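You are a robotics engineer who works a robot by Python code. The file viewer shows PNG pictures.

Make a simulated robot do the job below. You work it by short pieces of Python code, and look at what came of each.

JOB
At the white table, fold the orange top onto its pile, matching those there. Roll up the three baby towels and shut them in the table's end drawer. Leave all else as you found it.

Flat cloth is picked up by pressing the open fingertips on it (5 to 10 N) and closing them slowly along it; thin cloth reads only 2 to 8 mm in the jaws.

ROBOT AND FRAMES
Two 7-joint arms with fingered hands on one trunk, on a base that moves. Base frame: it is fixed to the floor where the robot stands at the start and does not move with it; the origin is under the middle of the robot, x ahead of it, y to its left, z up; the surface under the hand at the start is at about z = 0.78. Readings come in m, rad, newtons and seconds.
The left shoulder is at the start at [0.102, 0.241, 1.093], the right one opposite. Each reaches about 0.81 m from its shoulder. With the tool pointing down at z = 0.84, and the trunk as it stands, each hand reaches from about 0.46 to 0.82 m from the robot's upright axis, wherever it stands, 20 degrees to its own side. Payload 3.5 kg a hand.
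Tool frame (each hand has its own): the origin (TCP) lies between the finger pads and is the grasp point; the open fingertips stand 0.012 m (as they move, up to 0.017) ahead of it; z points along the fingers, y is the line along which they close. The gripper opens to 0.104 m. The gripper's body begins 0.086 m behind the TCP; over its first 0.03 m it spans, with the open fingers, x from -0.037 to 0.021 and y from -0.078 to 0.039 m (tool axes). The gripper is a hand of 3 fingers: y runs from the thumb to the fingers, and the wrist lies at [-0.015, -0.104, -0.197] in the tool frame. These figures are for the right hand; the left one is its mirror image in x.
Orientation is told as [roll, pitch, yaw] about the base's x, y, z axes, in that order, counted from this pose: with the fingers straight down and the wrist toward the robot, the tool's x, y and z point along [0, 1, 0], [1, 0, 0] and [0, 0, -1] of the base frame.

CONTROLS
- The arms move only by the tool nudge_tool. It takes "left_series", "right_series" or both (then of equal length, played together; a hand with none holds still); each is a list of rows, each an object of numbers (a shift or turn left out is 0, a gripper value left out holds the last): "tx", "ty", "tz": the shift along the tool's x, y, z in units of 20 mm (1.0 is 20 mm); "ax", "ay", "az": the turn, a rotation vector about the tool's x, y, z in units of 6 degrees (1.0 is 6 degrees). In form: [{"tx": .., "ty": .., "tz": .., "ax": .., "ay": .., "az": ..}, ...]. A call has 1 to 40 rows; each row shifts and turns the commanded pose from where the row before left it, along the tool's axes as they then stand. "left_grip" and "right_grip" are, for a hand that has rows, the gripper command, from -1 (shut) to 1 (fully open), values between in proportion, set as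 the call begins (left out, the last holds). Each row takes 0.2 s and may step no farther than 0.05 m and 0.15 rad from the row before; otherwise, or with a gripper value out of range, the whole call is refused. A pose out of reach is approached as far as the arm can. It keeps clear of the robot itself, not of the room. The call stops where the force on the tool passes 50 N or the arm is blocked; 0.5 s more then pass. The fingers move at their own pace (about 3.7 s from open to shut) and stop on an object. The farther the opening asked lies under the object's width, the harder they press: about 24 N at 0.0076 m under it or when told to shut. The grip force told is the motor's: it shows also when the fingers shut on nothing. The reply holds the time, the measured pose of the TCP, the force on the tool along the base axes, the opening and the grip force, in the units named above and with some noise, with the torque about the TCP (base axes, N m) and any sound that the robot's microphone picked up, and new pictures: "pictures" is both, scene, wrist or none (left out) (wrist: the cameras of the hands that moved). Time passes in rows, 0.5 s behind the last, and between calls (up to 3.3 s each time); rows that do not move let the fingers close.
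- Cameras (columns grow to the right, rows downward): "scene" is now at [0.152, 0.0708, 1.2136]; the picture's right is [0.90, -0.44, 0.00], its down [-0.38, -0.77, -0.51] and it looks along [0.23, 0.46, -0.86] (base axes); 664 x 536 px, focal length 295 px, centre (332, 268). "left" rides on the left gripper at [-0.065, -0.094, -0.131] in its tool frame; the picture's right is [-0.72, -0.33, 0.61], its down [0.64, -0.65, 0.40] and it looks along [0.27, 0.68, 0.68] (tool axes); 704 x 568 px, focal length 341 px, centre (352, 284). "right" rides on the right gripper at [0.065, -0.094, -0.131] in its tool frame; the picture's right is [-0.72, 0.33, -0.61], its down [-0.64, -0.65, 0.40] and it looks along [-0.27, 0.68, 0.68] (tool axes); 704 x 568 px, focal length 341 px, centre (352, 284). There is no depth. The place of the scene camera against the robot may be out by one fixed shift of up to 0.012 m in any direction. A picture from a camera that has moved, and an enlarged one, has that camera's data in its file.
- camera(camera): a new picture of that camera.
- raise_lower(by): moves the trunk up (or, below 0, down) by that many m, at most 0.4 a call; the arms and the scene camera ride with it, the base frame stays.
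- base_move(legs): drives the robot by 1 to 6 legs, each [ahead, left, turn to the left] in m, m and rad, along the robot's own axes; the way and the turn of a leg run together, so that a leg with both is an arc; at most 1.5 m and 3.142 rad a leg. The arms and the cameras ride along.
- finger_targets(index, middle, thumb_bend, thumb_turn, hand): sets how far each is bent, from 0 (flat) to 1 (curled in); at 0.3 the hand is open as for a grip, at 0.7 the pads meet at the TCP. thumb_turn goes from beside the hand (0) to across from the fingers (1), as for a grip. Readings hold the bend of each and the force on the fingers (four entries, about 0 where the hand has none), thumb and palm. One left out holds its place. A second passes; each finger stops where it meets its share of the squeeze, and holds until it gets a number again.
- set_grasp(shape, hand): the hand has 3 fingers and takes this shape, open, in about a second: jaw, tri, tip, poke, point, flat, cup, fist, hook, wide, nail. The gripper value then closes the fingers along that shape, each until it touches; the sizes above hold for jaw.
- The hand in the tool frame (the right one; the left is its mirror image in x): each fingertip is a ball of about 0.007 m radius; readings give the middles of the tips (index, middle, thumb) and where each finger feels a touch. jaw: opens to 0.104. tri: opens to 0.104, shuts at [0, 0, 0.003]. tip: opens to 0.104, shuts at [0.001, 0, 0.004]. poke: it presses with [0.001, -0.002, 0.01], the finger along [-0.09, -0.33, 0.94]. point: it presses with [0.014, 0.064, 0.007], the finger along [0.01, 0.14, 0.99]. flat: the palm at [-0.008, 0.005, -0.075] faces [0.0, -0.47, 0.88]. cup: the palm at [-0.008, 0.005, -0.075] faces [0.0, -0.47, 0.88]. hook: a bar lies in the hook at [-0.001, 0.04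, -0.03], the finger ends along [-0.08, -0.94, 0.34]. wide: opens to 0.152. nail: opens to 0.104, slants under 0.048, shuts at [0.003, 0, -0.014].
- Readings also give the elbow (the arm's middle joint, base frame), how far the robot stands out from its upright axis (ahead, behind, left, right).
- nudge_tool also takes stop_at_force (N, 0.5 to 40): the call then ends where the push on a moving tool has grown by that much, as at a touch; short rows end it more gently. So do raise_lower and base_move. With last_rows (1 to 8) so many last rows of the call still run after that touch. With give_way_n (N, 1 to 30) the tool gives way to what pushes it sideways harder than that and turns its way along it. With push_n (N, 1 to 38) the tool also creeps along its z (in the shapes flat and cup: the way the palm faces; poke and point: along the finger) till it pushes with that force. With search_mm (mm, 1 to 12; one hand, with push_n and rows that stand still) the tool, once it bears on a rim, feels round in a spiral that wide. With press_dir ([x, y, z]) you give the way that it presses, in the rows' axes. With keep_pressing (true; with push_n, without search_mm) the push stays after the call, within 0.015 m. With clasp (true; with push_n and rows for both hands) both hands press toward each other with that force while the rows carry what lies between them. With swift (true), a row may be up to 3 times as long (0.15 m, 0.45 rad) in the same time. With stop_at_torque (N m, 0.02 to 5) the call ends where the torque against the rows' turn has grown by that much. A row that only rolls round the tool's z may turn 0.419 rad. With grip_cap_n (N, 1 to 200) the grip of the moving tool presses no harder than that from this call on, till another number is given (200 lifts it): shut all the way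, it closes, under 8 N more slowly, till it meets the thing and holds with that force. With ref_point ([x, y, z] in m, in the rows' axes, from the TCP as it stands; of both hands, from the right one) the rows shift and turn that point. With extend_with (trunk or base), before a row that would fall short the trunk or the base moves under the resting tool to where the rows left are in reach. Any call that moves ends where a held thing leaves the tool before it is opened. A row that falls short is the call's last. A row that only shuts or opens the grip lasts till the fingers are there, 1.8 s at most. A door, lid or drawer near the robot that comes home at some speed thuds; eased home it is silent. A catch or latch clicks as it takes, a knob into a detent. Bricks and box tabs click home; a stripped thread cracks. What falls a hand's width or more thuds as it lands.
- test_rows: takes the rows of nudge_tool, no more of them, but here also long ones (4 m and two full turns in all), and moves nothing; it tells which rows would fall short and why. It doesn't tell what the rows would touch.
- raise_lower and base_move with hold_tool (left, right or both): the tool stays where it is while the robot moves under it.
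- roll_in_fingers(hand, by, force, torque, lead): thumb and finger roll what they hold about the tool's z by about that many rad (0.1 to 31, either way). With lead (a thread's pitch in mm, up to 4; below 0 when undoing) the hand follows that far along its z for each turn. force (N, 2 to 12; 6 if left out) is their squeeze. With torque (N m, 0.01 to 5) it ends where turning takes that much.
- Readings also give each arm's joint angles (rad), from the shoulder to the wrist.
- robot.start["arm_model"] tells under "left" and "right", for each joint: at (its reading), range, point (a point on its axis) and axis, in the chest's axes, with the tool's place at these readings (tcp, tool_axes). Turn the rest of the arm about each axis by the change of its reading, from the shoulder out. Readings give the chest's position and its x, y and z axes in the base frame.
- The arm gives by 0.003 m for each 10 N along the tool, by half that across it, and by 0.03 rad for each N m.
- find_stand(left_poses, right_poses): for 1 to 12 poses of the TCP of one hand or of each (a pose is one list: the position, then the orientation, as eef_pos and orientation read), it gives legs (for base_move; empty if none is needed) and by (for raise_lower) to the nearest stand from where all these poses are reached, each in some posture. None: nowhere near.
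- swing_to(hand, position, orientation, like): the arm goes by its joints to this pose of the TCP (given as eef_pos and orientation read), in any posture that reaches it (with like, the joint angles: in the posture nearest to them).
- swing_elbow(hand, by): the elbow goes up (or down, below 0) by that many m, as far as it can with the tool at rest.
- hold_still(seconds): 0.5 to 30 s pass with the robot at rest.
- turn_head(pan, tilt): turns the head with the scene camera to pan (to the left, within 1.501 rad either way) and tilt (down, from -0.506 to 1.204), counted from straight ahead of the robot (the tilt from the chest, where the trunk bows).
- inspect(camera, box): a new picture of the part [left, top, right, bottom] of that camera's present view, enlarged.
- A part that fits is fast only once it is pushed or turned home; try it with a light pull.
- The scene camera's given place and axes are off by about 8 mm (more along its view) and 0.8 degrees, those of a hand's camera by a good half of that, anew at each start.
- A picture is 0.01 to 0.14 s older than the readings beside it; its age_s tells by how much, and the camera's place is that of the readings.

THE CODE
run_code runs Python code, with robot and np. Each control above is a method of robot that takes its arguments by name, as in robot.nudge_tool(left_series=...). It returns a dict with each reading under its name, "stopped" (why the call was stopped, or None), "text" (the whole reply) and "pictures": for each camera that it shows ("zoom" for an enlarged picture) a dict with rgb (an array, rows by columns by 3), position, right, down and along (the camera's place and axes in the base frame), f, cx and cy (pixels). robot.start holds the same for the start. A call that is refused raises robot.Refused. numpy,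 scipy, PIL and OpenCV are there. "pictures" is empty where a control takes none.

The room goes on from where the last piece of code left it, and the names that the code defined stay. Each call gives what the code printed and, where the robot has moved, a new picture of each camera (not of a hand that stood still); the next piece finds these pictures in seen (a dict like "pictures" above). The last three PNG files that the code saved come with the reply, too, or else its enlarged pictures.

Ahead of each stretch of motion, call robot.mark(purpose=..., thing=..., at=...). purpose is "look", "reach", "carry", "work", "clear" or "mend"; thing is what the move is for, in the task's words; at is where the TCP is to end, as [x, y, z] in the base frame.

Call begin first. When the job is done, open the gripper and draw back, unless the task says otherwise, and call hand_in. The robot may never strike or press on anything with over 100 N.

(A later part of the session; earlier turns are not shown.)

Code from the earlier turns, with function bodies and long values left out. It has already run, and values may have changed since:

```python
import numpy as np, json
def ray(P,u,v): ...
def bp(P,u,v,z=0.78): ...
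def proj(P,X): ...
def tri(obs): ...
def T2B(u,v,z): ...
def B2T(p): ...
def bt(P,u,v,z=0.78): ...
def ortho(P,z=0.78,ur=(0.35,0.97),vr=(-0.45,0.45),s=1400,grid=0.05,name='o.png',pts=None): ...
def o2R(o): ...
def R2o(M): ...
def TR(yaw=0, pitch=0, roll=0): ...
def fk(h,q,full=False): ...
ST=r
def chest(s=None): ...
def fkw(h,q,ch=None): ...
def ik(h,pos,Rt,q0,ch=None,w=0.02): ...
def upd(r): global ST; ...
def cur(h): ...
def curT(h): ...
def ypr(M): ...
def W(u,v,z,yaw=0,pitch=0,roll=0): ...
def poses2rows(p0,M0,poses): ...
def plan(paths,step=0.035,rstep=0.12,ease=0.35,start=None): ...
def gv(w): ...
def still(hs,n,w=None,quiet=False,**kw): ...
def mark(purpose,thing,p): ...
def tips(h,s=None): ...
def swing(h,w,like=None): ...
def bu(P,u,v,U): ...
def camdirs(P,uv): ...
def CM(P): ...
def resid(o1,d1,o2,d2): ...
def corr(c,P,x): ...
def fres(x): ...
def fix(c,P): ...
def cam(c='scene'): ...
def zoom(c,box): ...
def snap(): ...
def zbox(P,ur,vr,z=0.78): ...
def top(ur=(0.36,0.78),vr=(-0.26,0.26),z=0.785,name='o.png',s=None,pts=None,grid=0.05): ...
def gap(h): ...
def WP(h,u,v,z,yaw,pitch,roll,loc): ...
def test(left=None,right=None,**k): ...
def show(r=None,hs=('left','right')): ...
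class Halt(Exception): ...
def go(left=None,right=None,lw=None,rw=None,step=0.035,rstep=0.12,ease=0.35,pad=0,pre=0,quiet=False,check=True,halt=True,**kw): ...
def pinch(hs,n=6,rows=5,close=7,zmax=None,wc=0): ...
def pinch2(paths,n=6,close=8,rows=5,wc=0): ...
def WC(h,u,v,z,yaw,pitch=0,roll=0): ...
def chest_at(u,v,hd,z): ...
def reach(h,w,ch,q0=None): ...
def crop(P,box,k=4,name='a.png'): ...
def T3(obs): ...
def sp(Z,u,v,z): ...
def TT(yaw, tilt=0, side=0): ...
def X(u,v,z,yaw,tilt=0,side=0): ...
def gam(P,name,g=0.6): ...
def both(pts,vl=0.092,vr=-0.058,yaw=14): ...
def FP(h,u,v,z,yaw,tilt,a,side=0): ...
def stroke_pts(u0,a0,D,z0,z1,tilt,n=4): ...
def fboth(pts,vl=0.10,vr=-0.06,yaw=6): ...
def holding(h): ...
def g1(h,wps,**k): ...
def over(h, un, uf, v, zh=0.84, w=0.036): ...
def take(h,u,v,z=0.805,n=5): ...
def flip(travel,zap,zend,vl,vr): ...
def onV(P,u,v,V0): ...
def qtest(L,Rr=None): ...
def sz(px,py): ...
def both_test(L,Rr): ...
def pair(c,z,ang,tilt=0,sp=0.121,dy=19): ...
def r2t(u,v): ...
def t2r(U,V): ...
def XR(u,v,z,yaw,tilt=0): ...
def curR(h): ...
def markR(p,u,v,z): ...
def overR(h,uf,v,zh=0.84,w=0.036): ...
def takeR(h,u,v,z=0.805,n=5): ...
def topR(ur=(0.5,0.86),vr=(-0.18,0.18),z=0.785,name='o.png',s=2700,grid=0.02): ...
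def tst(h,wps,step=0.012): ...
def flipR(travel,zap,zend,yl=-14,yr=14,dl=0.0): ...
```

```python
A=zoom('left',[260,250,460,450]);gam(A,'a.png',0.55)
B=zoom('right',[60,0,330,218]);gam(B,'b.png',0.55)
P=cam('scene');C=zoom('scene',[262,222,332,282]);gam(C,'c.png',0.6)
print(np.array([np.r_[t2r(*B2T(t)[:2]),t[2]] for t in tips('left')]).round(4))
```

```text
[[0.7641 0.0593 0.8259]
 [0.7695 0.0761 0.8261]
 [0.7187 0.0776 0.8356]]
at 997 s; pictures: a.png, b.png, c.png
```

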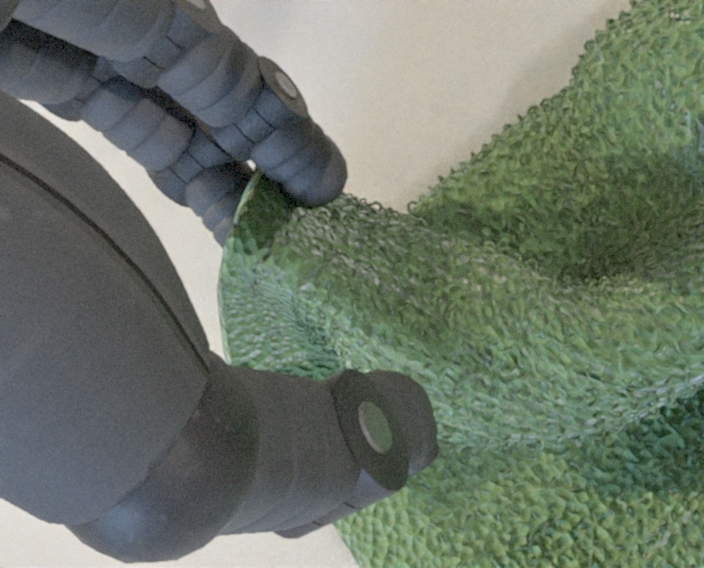

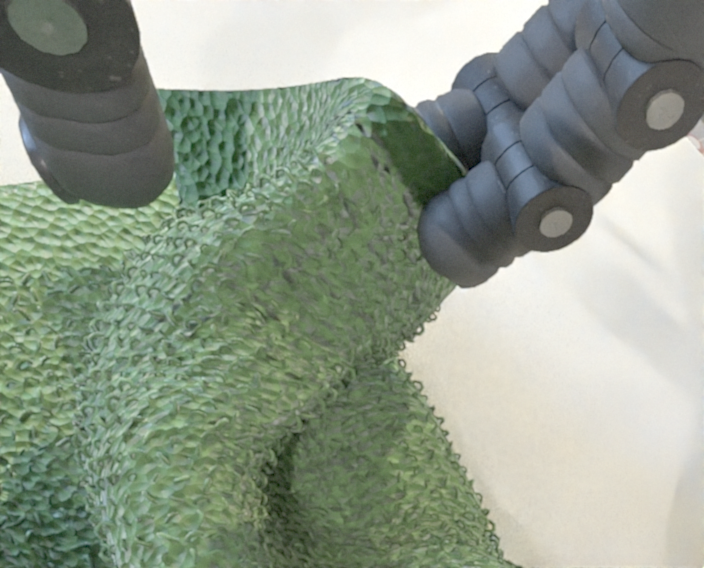

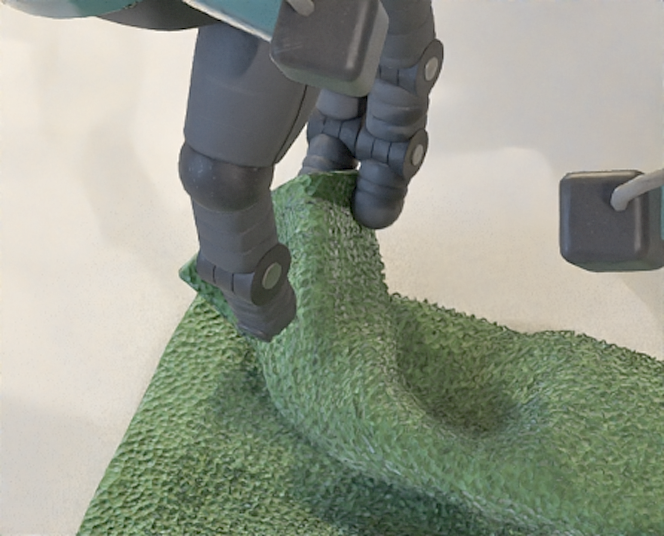

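```python
markR('mend',0.682,0.076,0.82)
g1('left',[XR(0.712,0.075,0.832,-14,-6),XR(0.683,0.077,0.820,-14,-2)],step=0.012)
print(ST['left_finger_bend'] if 'left_finger_bend' in ST else [k for k in ST if 'left' in k])
A=zoom('left',[260,250,460,450]);gam(A,'a.png',0.55)
Z=topR((0.62,0.84),(-0.16,0.16),z=0.80)
```

```text
t 998.5 stopped: None
  left [0.7045 0.0841 0.8198] ypr [-22.2  -2.1  -0.3] F [-0.4 -0.1 -0.2] w 0.0343 gf 0.0 gap [0.049  0.0504] q [ 1.44  0.52 -1.82  1.54  0.79 -0.78  1.02]
['left_eef_pos', 'left_orientation', 'left_contact_force', 'left_wrist_torque', 'left_gripper_width', 'left_gripper_force', 'left_shape', 'left_bend', 'left_finger forces', 'left_fingertips', 'left_joint angles', 'left_elbow', "left joints allow a turn about the tool's z of", 'trunk travel left (down, up)']
at 999 s; pictures: scene, left, a.png, o.png
```

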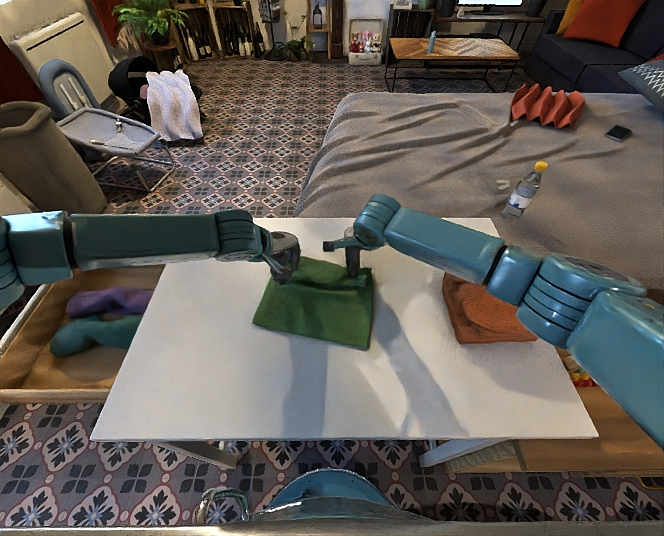

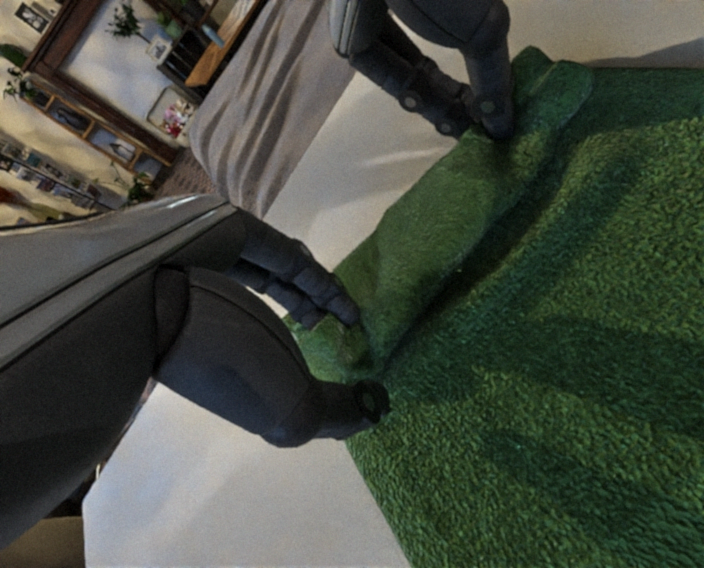

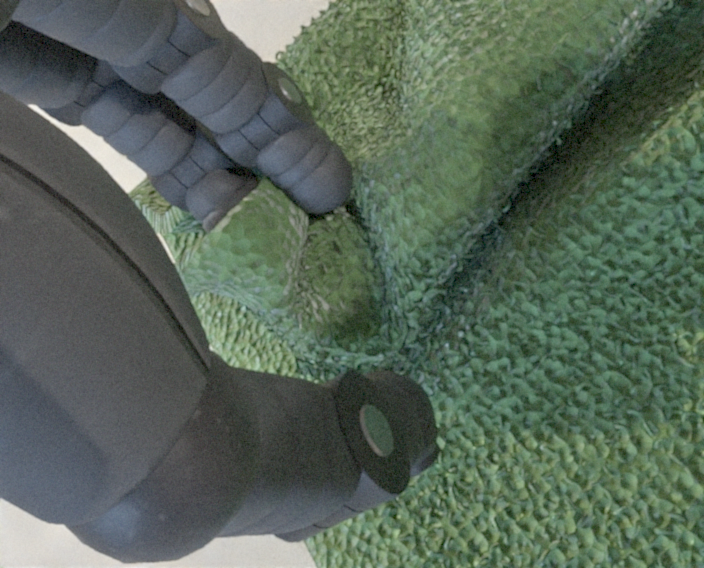

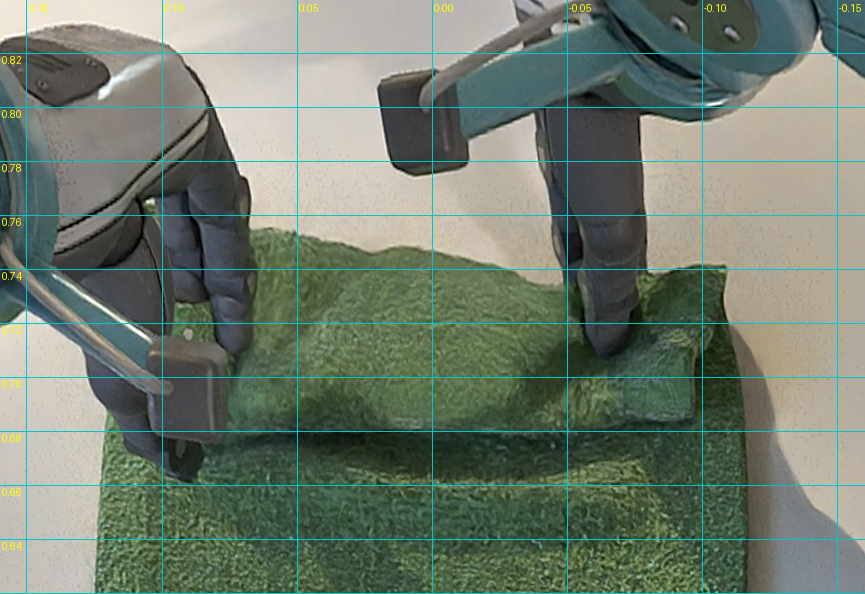

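```python
print(ST['left_bend'])
b=ST['left_bend']
r=upd(robot.finger_targets(middle=0.38,hand='left'));show(r,('left',));print(ST['left_bend'])
A=zoom('left',[200,220,460,450]);gam(A,'a.png',0.55)
B=zoom('right',[0,0,330,266]);gam(B,'b.png',0.55)
```

```text
[0.56, 0.56, 0.55, 1.0]
t 999.4 stopped: None
  left [0.7046 0.0838 0.82  ] ypr [-22.3  -2.2  -0.3] F [-0.8  0.4 -0.3] w 0.0354 gf 0.0 gap [0.0511 0.0758] q [ 1.44  0.52 -1.82  1.54  0.79 -0.78  1.02]
[0.56, 0.38, 0.55, 1.0]
at 1000 s; pictures: scene, a.png, b.png
```

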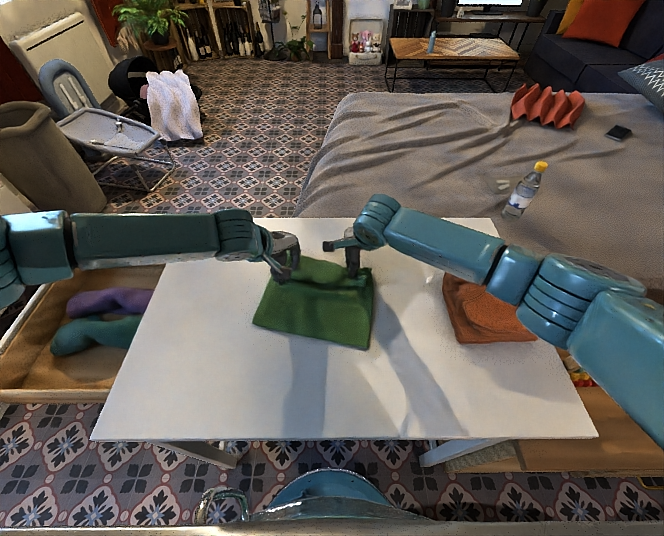

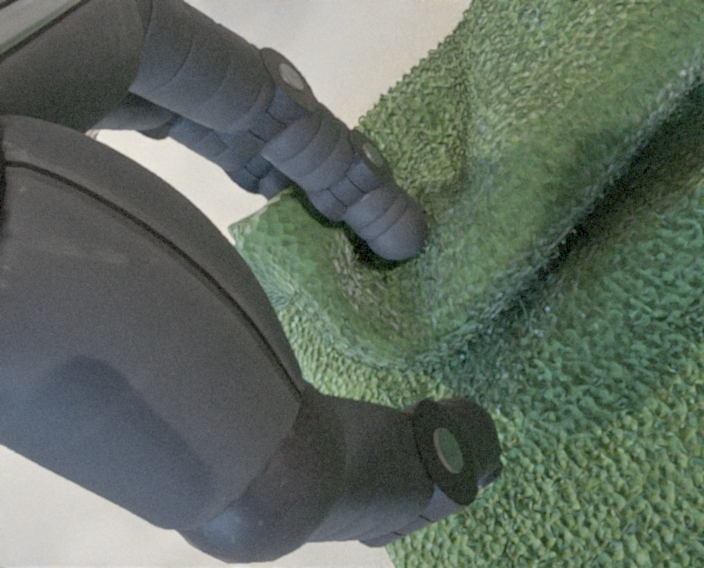

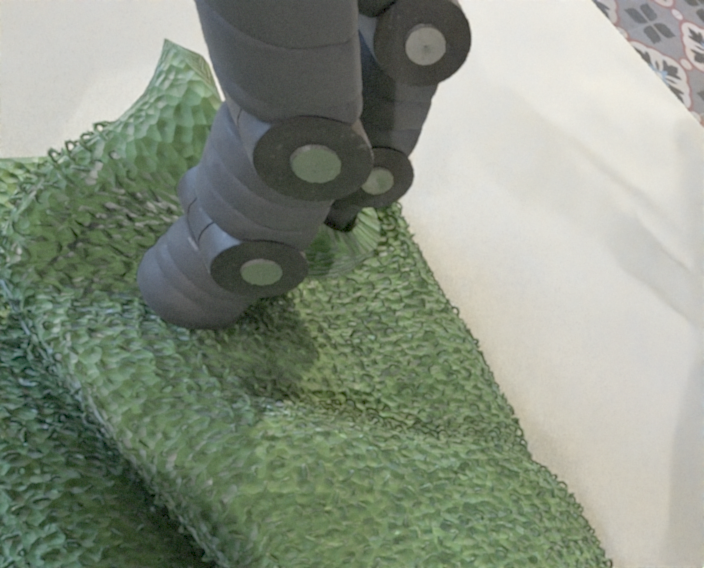

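```python
P=cam('scene');C=zoom('scene',[250,235,320,291]);gam(C,'c.png',0.55)
A=zoom('left',[250,250,370,347]);gam(A,'a.png',0.5)
B=zoom('right',[80,20,220,133]);gam(B,'b.png',0.5)
print(np.array([np.r_[t2r(*B2T(t)[:2]),t[2]] for t in tips('left')]).round(4),ST['left_finger forces'])
print([l for l in r['text'].split('\n') if 'touch' in l])
```

```text
[[0.7044 0.0644 0.815 ]
 [0.7323 0.0759 0.8138]
 [0.657  0.0836 0.818 ]] [0.1, 0.1, 0.1, 0.0, 0.0, 0.0]
[]
at 1000 s; pictures: c.png, a.png, b.png
```

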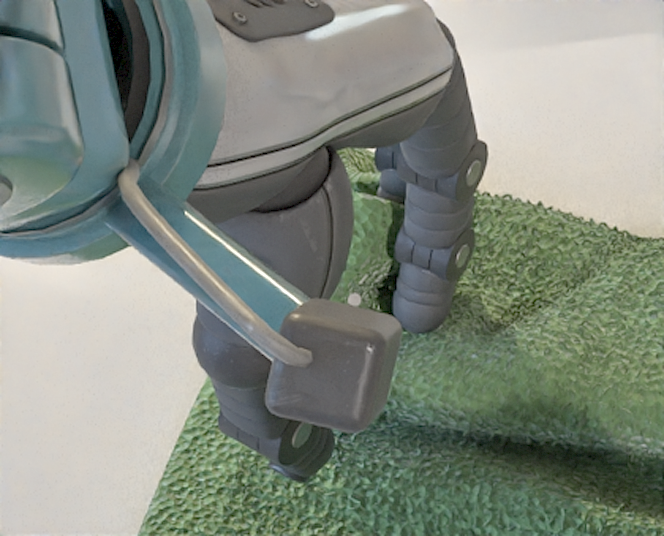

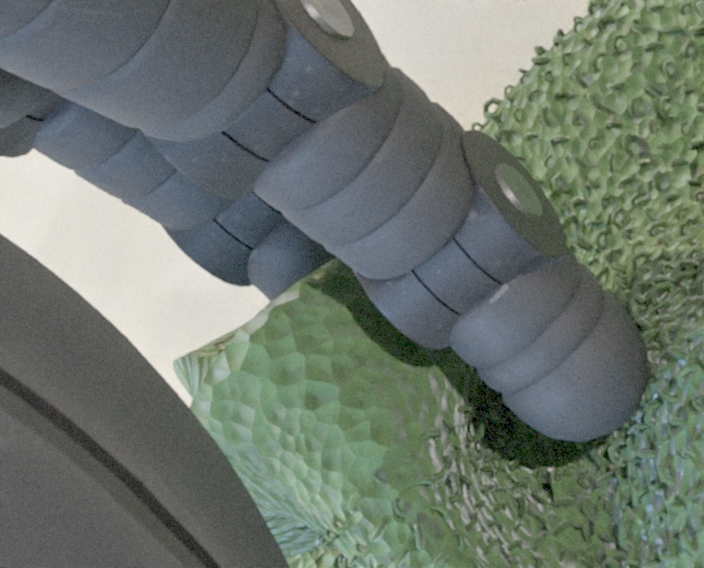

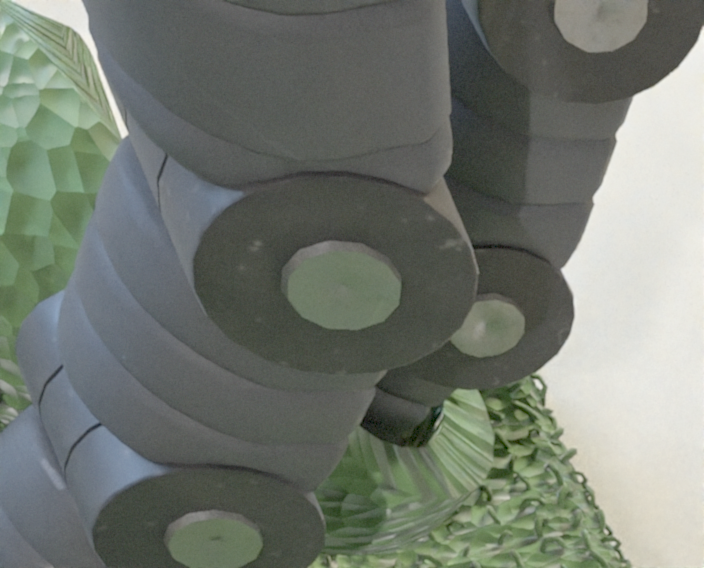

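```python
markR('mend',0.683,0.077,0.808)
still(['left'],5,push_n=2.5)
print(ST['left_bend'],ST['left_finger forces'])
r=upd(robot.finger_targets(middle=0.08,hand='left'));show(r,('left',));print(ST['left_bend'],ST['left_finger forces'])
print(np.array([np.r_[t2r(*B2T(t)[:2]),t[2]] for t in tips('left')]).round(4))
A=zoom('left',[160,200,460,450]);gam(A,'a.png',0.55)
B=zoom('right',[0,0,330,266]);gam(B,'b.png',0.55)
```

```text
t 1001.0 stopped: None
  left [0.7045 0.0838 0.8141] ypr [-22.3  -2.2  -0.3] F [-0.7  0.2  0.3] w 0.0354 gf 0.0 gap [0.0511 0.0758] q [ 1.42  0.51 -1.82  1.52  0.78 -0.78  1.02]
[0.56, 0.38, 0.55, 1.0] [0.0, 0.1, 0.0, 0.1, 0.1, 0.0]
t 1002.3 stopped: None
  left [0.7045 0.0838 0.814 ] ypr [-22.3  -2.2  -0.3] F [-0.7  0.3  0.3] w 0.0354 gf 0.1 gap [0.0511 0.1139] q [ 1.42  0.51 -1.82  1.52  0.78 -0.78  1.02]
[0.56, 0.13, 0.52, 1.0] [0.0, 0.0, 0.0, 0.0, 0.0, 0.0]
[[0.7043 0.0644 0.809 ]
 [0.7695 0.0667 0.8166]
 [0.657  0.0836 0.812 ]]
at 1002 s; pictures: scene, left, a.png, b.png
```

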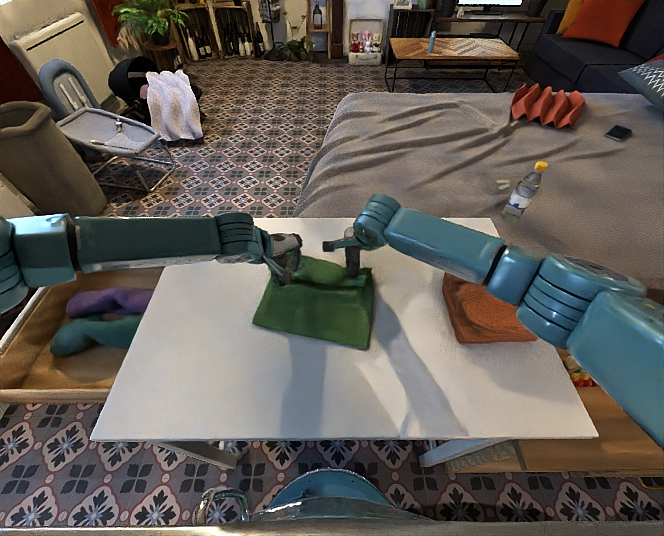

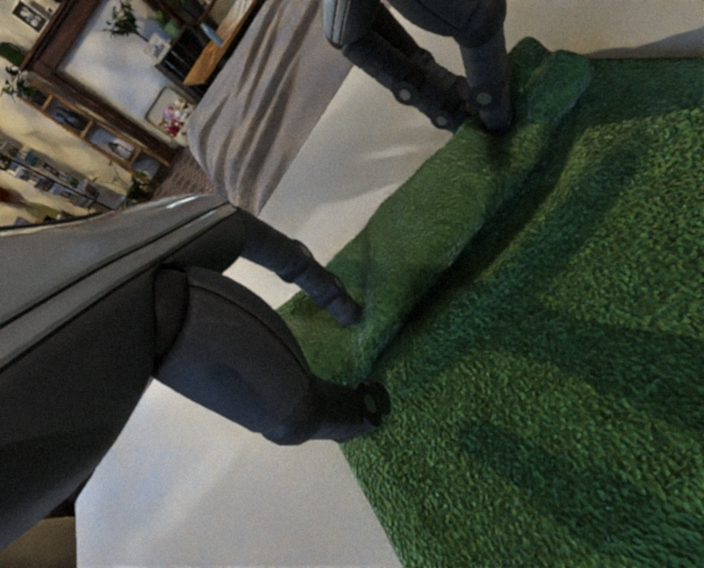

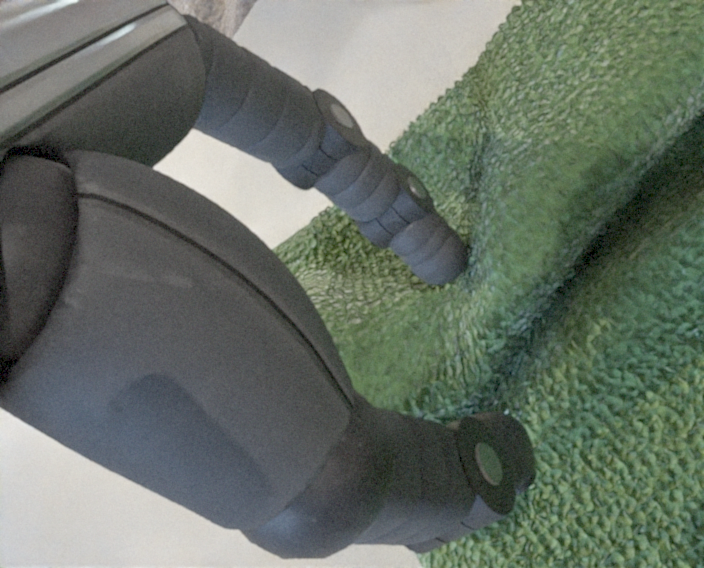

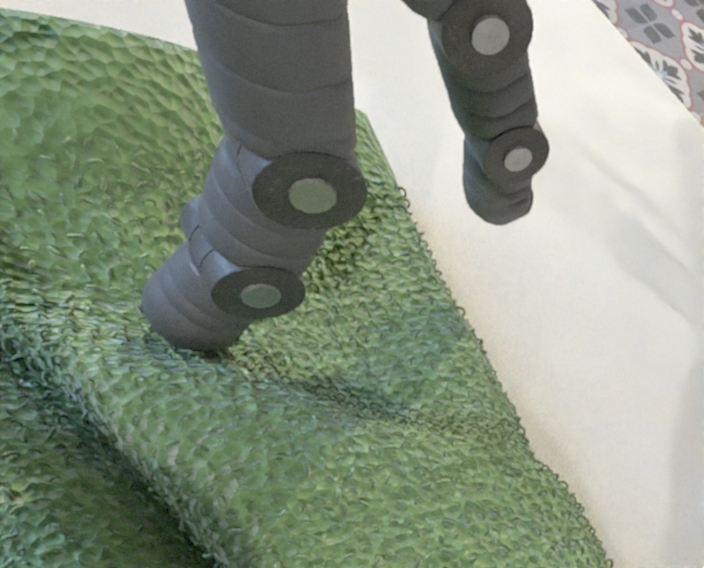

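```python
markR('reach',0.746,0.072,0.834)
g1('left',[XR(0.686,0.077,0.838,-14,-3),XR(0.716,0.075,0.848,-14,-6),XR(0.746,0.072,0.836,-14,-10)],lw=0.035,step=0.016,pad=1)
print(ST['left_bend'],ST['left_shape'])
Z=topR((0.62,0.84),(-0.16,0.16),z=0.80)
```

```text
t 1004.6 stopped: None
  left [0.7661 0.0695 0.8359] ypr [-22.8  -9.6  -2.6] F [-0.7  0.3 -0.3] w 0.0326 gf 0.1 gap [0.05   0.0508] q [ 1.46  0.29 -1.74  1.03  1.3  -0.81  0.5 ]
[0.57, 0.56, 0.57, 1.0] jaw
at 1005 s; pictures: scene, left, o.png
```

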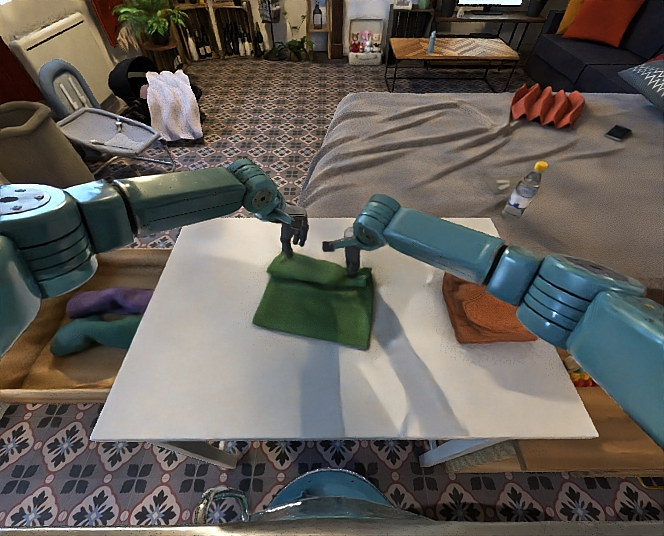

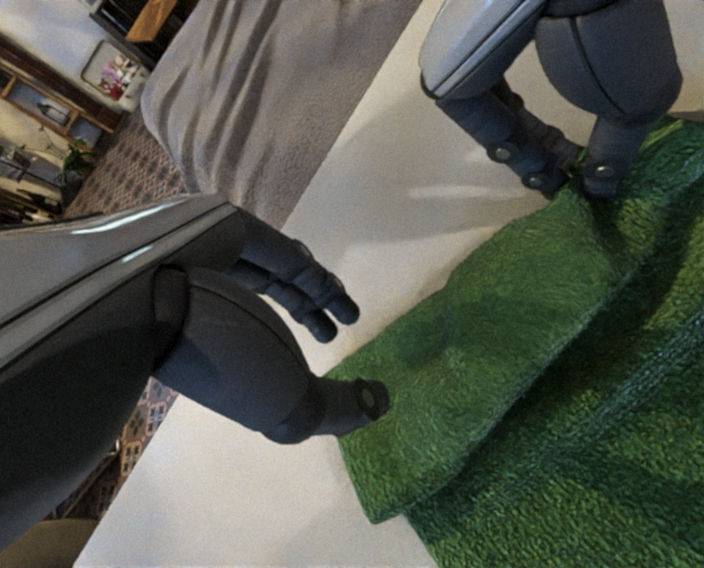

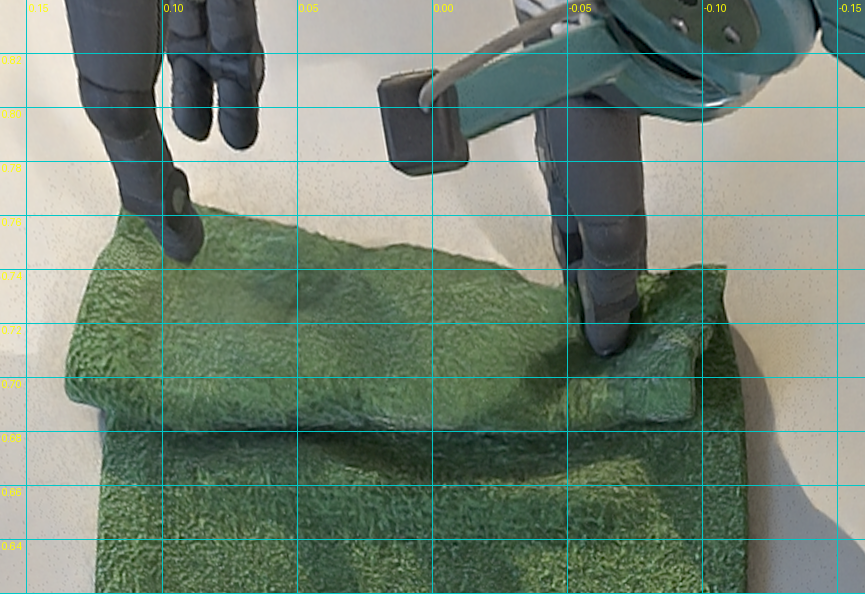

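```python
takeR('left',0.749,0.073,0.805)
print(holding('left'),holding('right'),curR('left'),curR('right'))
if holding('left') and holding('right'):
    u1=flipR(0.084,0.835,0.814,-14,14,dl=0.001);print(u1)
    Z=topR((0.54,0.78),(-0.16,0.16),z=0.80)
```

```text
t 1011.0 stopped: None
  left [0.7651 0.0691 0.7946] ypr [-22.8  -9.5  -2.6] F [ 1.  -0.2  4.7] w 0.0 gf 23.8 gap [0.0175 0.0205] q [ 1.39  0.23 -1.77  0.91  1.32 -0.72  0.45]
  z pressed [0.7959] f [3.4]
True True [0.74463404 0.07163692 0.7946    ] [ 0.73616648 -0.06545138  0.7987    ]
t 1014.1 stopped: None
  left [0.678  0.0823 0.8116] ypr [-26.6  38.3  11.7] F [-0.5 -1.   1.8] w 0.0 gf 23.7 gap [0.0164 0.0203] q [ 0.87  0.65 -1.6   1.75 -0.74 -0.92  1.67]
  right [ 0.656  -0.0535  0.8112] ypr [  9.6  38.4 -11.2] F [ 1.   0.9 -0.6] w 0.0 gf 24.3 gap [0.0162 0.0204] q [ 0.85  0.34 -1.65  1.67 -0.64 -1.42  1.61]
0.6564002605552692
at 1014 s; pictures: scene, right, left, o.png
```

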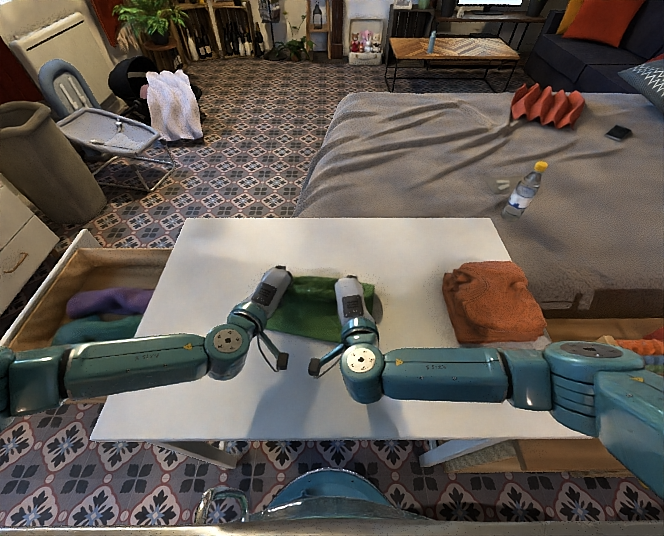

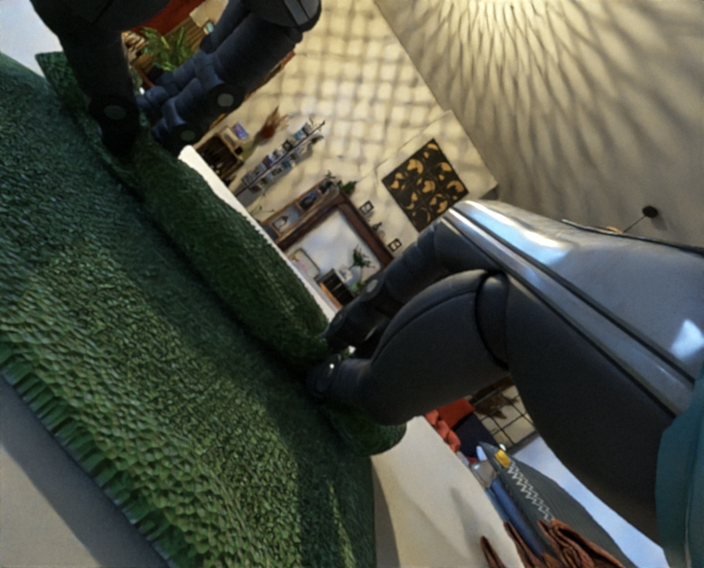

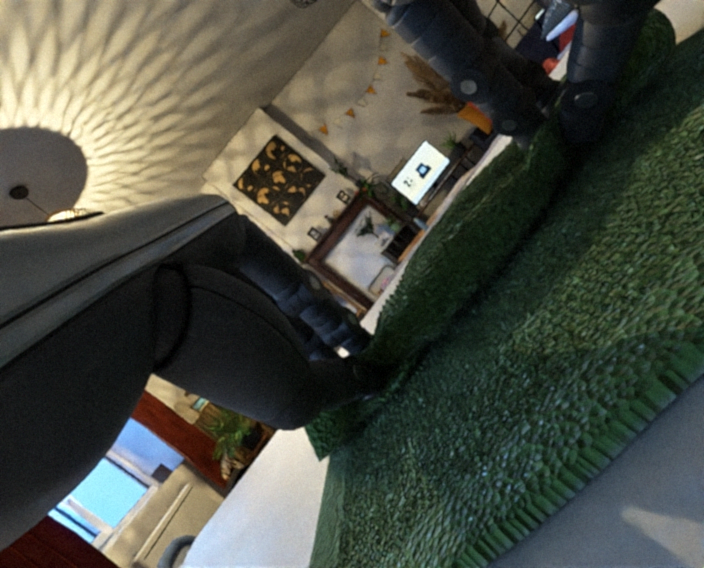

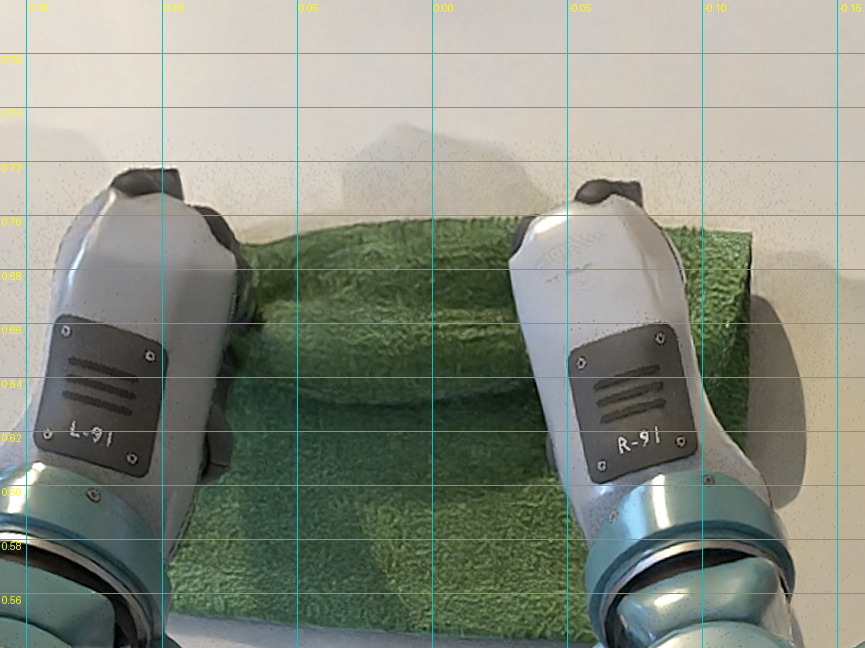

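```python
overR('right',0.691,-0.065,zh=0.846,w=0.036)
Z=topR((0.54,0.78),(-0.16,0.16),z=0.80)
```

```text
t 1018.2 stopped: None
  right [ 0.6917 -0.0579  0.8405] ypr [ 5.8 -9.6  2.2] F [-0.4  0.7 -0.8] w 0.0367 gf 0.0 gap [0.0504 0.0518] q [ 1.12  0.3  -1.25  1.47  0.63 -1.33  1.01]
at 1018 s; pictures: scene, right, o.png
```

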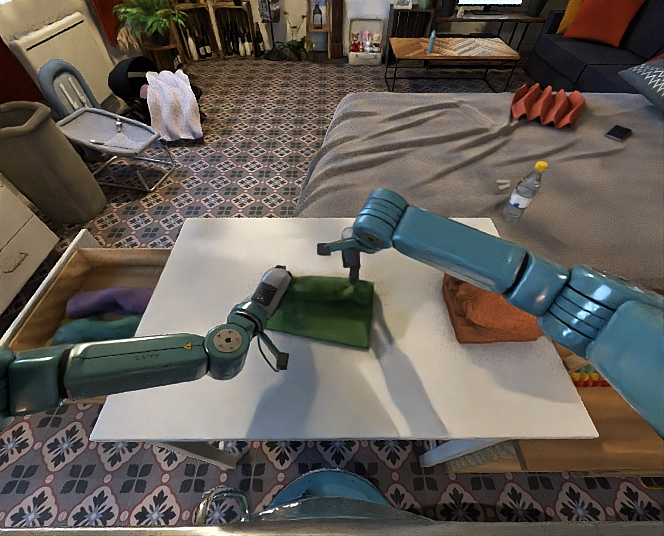

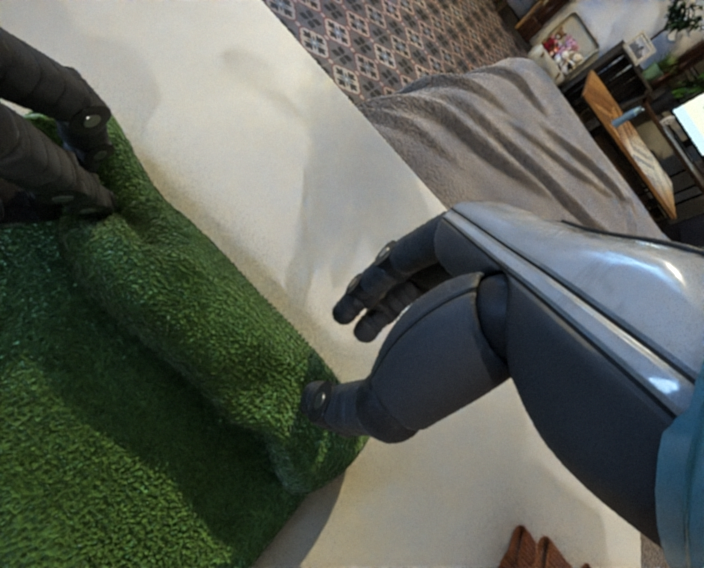

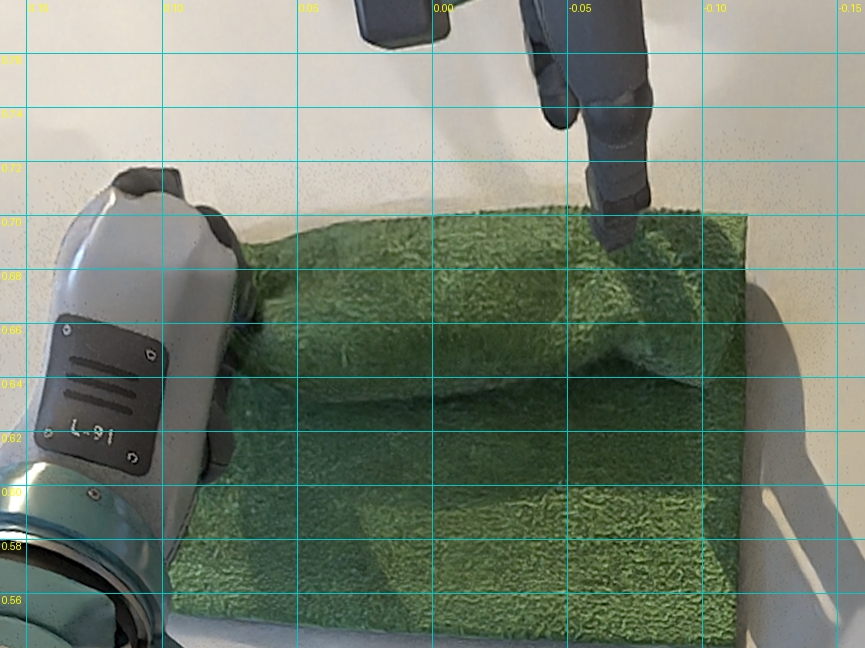

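```python
takeR('right',0.693,-0.065,0.808)
print(holding('right'))
if holding('right'):
    overR('left',0.688,0.073,zh=0.846,w=0.036)
    Z=topR((0.54,0.78),(-0.16,0.16),z=0.80)
```

```text
t 1025.0 stopped: None
  right [ 0.6898 -0.059   0.8008] ypr [ 5.4 -9.6  2.7] F [1.6 0.1 4.5] w 0.0 gf 23.7 gap [0.0203 0.0222] q [ 1.05  0.29 -1.27  1.4   0.58 -1.24  1.01]
  z pressed [0.8002] f [3.3]
True
t 1028.9 stopped: None
  left [0.7097 0.0787 0.8393] ypr [-22.8  -9.5  -2.5] F [-1.2  0.  -0.2] w 0.0367 gf 0.0 gap [0.0509 0.0521] q [ 1.43  0.47 -1.69  1.42  1.06 -0.9   0.76]
at 1029 s; pictures: scene, right, left, o.png
```

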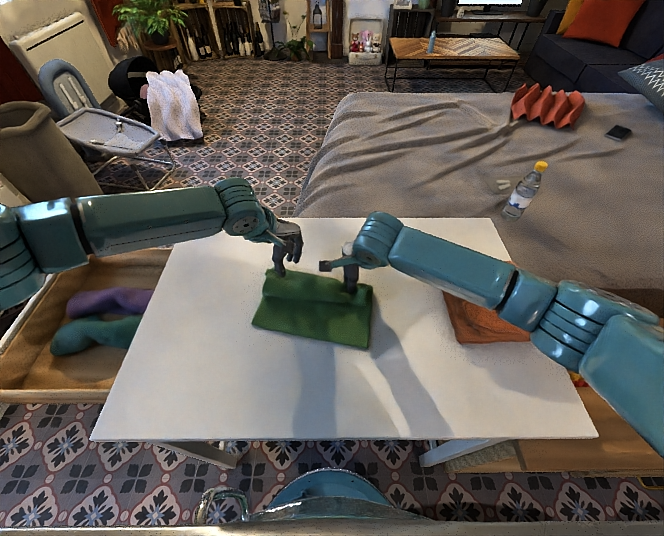

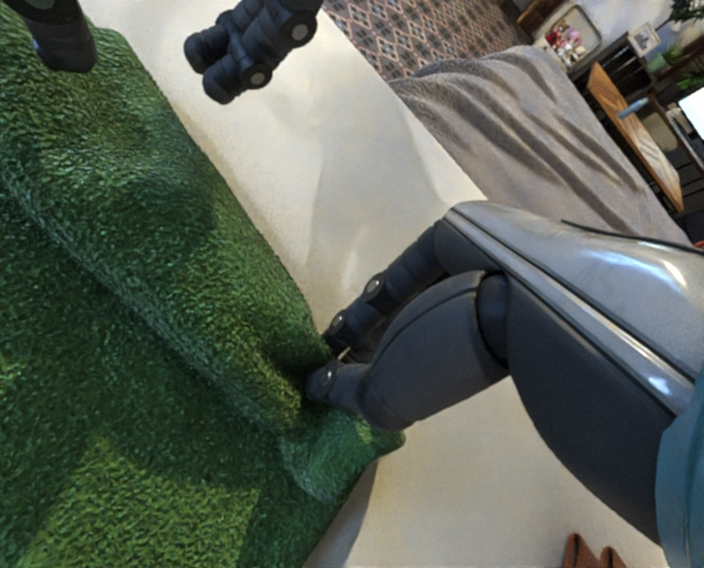

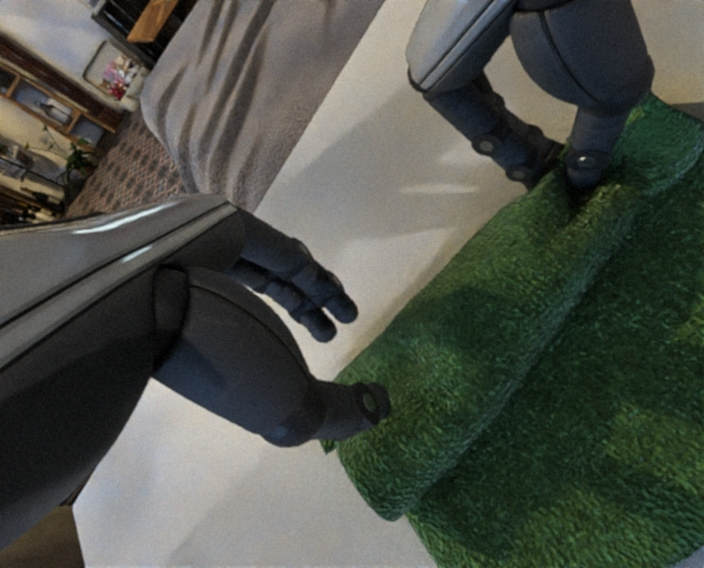

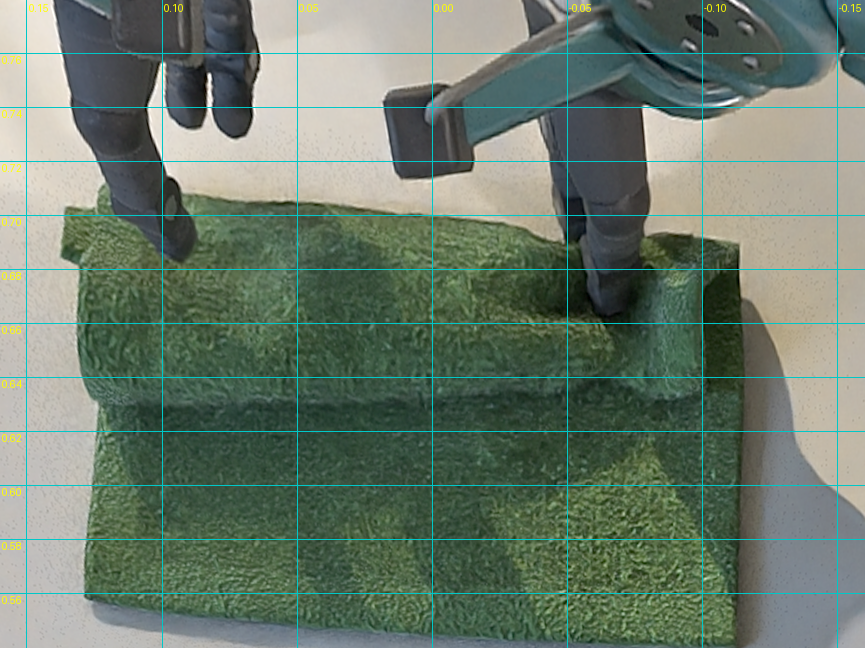

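```python
takeR('left',0.695,0.076,0.808)
print(holding('left'),holding('right'),curR('left'),curR('right'))
if holding('left') and holding('right'):
    u1=flipR(0.086,0.838,0.816,-14,14,dl=0.001);print(u1)
    overR('right',0.643,-0.064,zh=0.85,w=0.038)
    Z=topR((0.50,0.74),(-0.16,0.16),z=0.80)
```

```text
t 1036.7 stopped: None
  left [0.711  0.0813 0.7977] ypr [-22.8  -9.8  -2.5] F [0.4 0.8 4. ] w 0.0 gf 24.5 gap [0.0196 0.0233] q [ 1.36  0.43 -1.72  1.32  1.04 -0.82  0.73]
  z pressed [0.7959] f [3.8]
True True [0.68932445 0.07576358 0.7977    ] [ 0.68877632 -0.06599191  0.8007    ]
t 1039.6 stopped: None
  left [0.6255 0.0935 0.8133] ypr [-26.1  38.5  11.3] F [-0.7 -0.9  1. ] w 0.0 gf 24.1 gap [0.0193 0.0222] q [ 0.78  0.74 -1.61  1.92 -0.82 -1.02  1.65]
  right [ 0.6034 -0.0464  0.8136] ypr [  9.8  38.7 -11.6] F [ 1.3  0.4 -0.3] w 0.0 gf 24.1 gap [0.0177 0.021 ] q [ 0.75  0.34 -1.67  1.79 -0.74 -1.54  1.56]
0.6030503830048343
t 1043.8 stopped: None
  right [ 0.6436 -0.0499  0.844 ] ypr [  5.5 -10.1   2.4] F [ 0.2  1.3 -1.1] w 0.0384 gf 0.0 gap [0.0533 0.0552] q [ 0.98  0.32 -1.16  1.68  0.52 -1.48  1.06]
at 1044 s; pictures: scene, right, left, o.png
```

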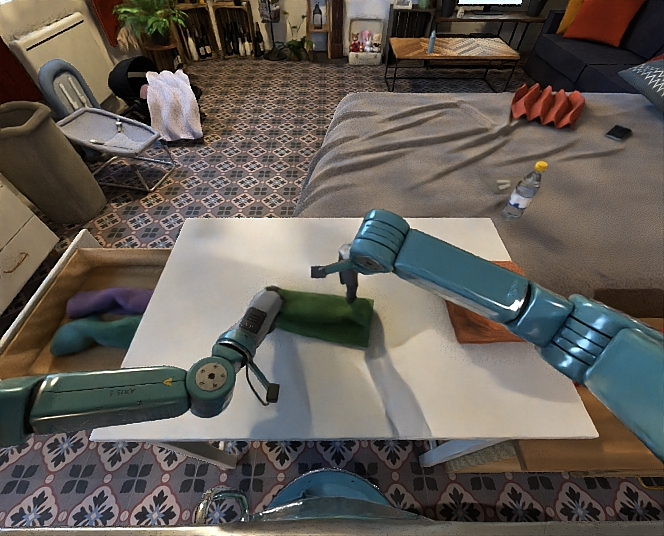

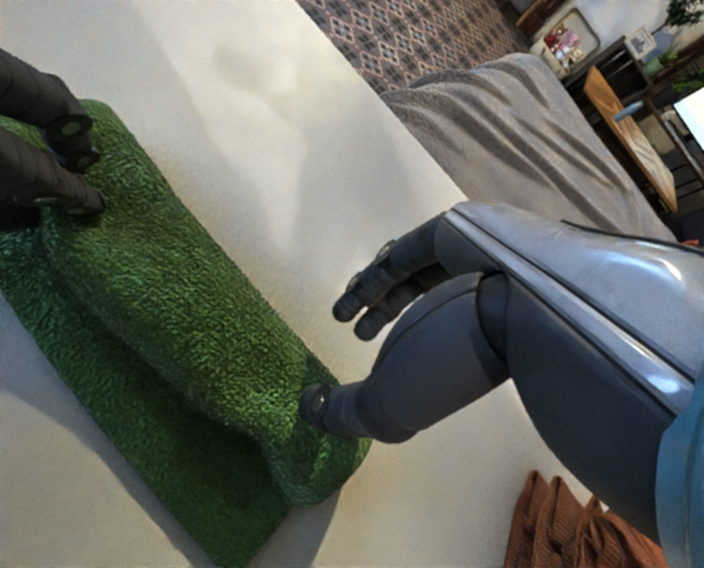

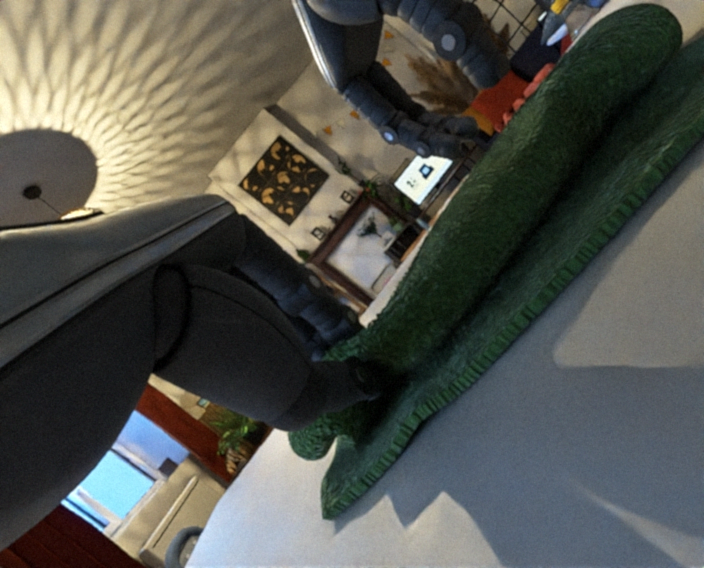

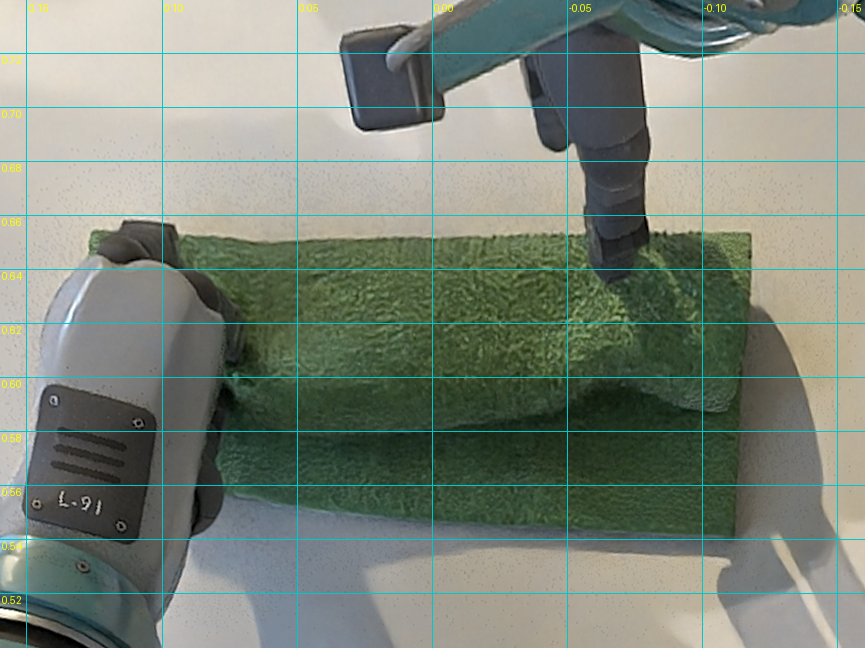

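```python
takeR('right',0.644,-0.064,0.809)
print(holding('right'))
if holding('right'):
    overR('left',0.644,0.075,zh=0.85,w=0.038)
    Z=topR((0.50,0.74),(-0.16,0.16),z=0.80)
```

```text
t 1050.2 stopped: None
  right [ 0.6435 -0.0505  0.8022] ypr [ 5.6 -9.1  2.3] F [1.5 1.2 4.4] w 0.0 gf 24.1 gap [0.02   0.0245] q [ 0.92  0.31 -1.19  1.61  0.44 -1.38  1.06]
  z pressed [0.8009] f [3.9]
True
t 1054.4 stopped: None
  left [0.6661 0.0874 0.844 ] ypr [-23.  -10.   -2.5] F [-1.2  0.   0. ] w 0.0374 gf 0.1 gap [0.0536 0.0538] q [ 1.34  0.58 -1.59  1.65  0.94 -1.02  0.84]
at 1054 s; pictures: scene, right, left, o.png
```

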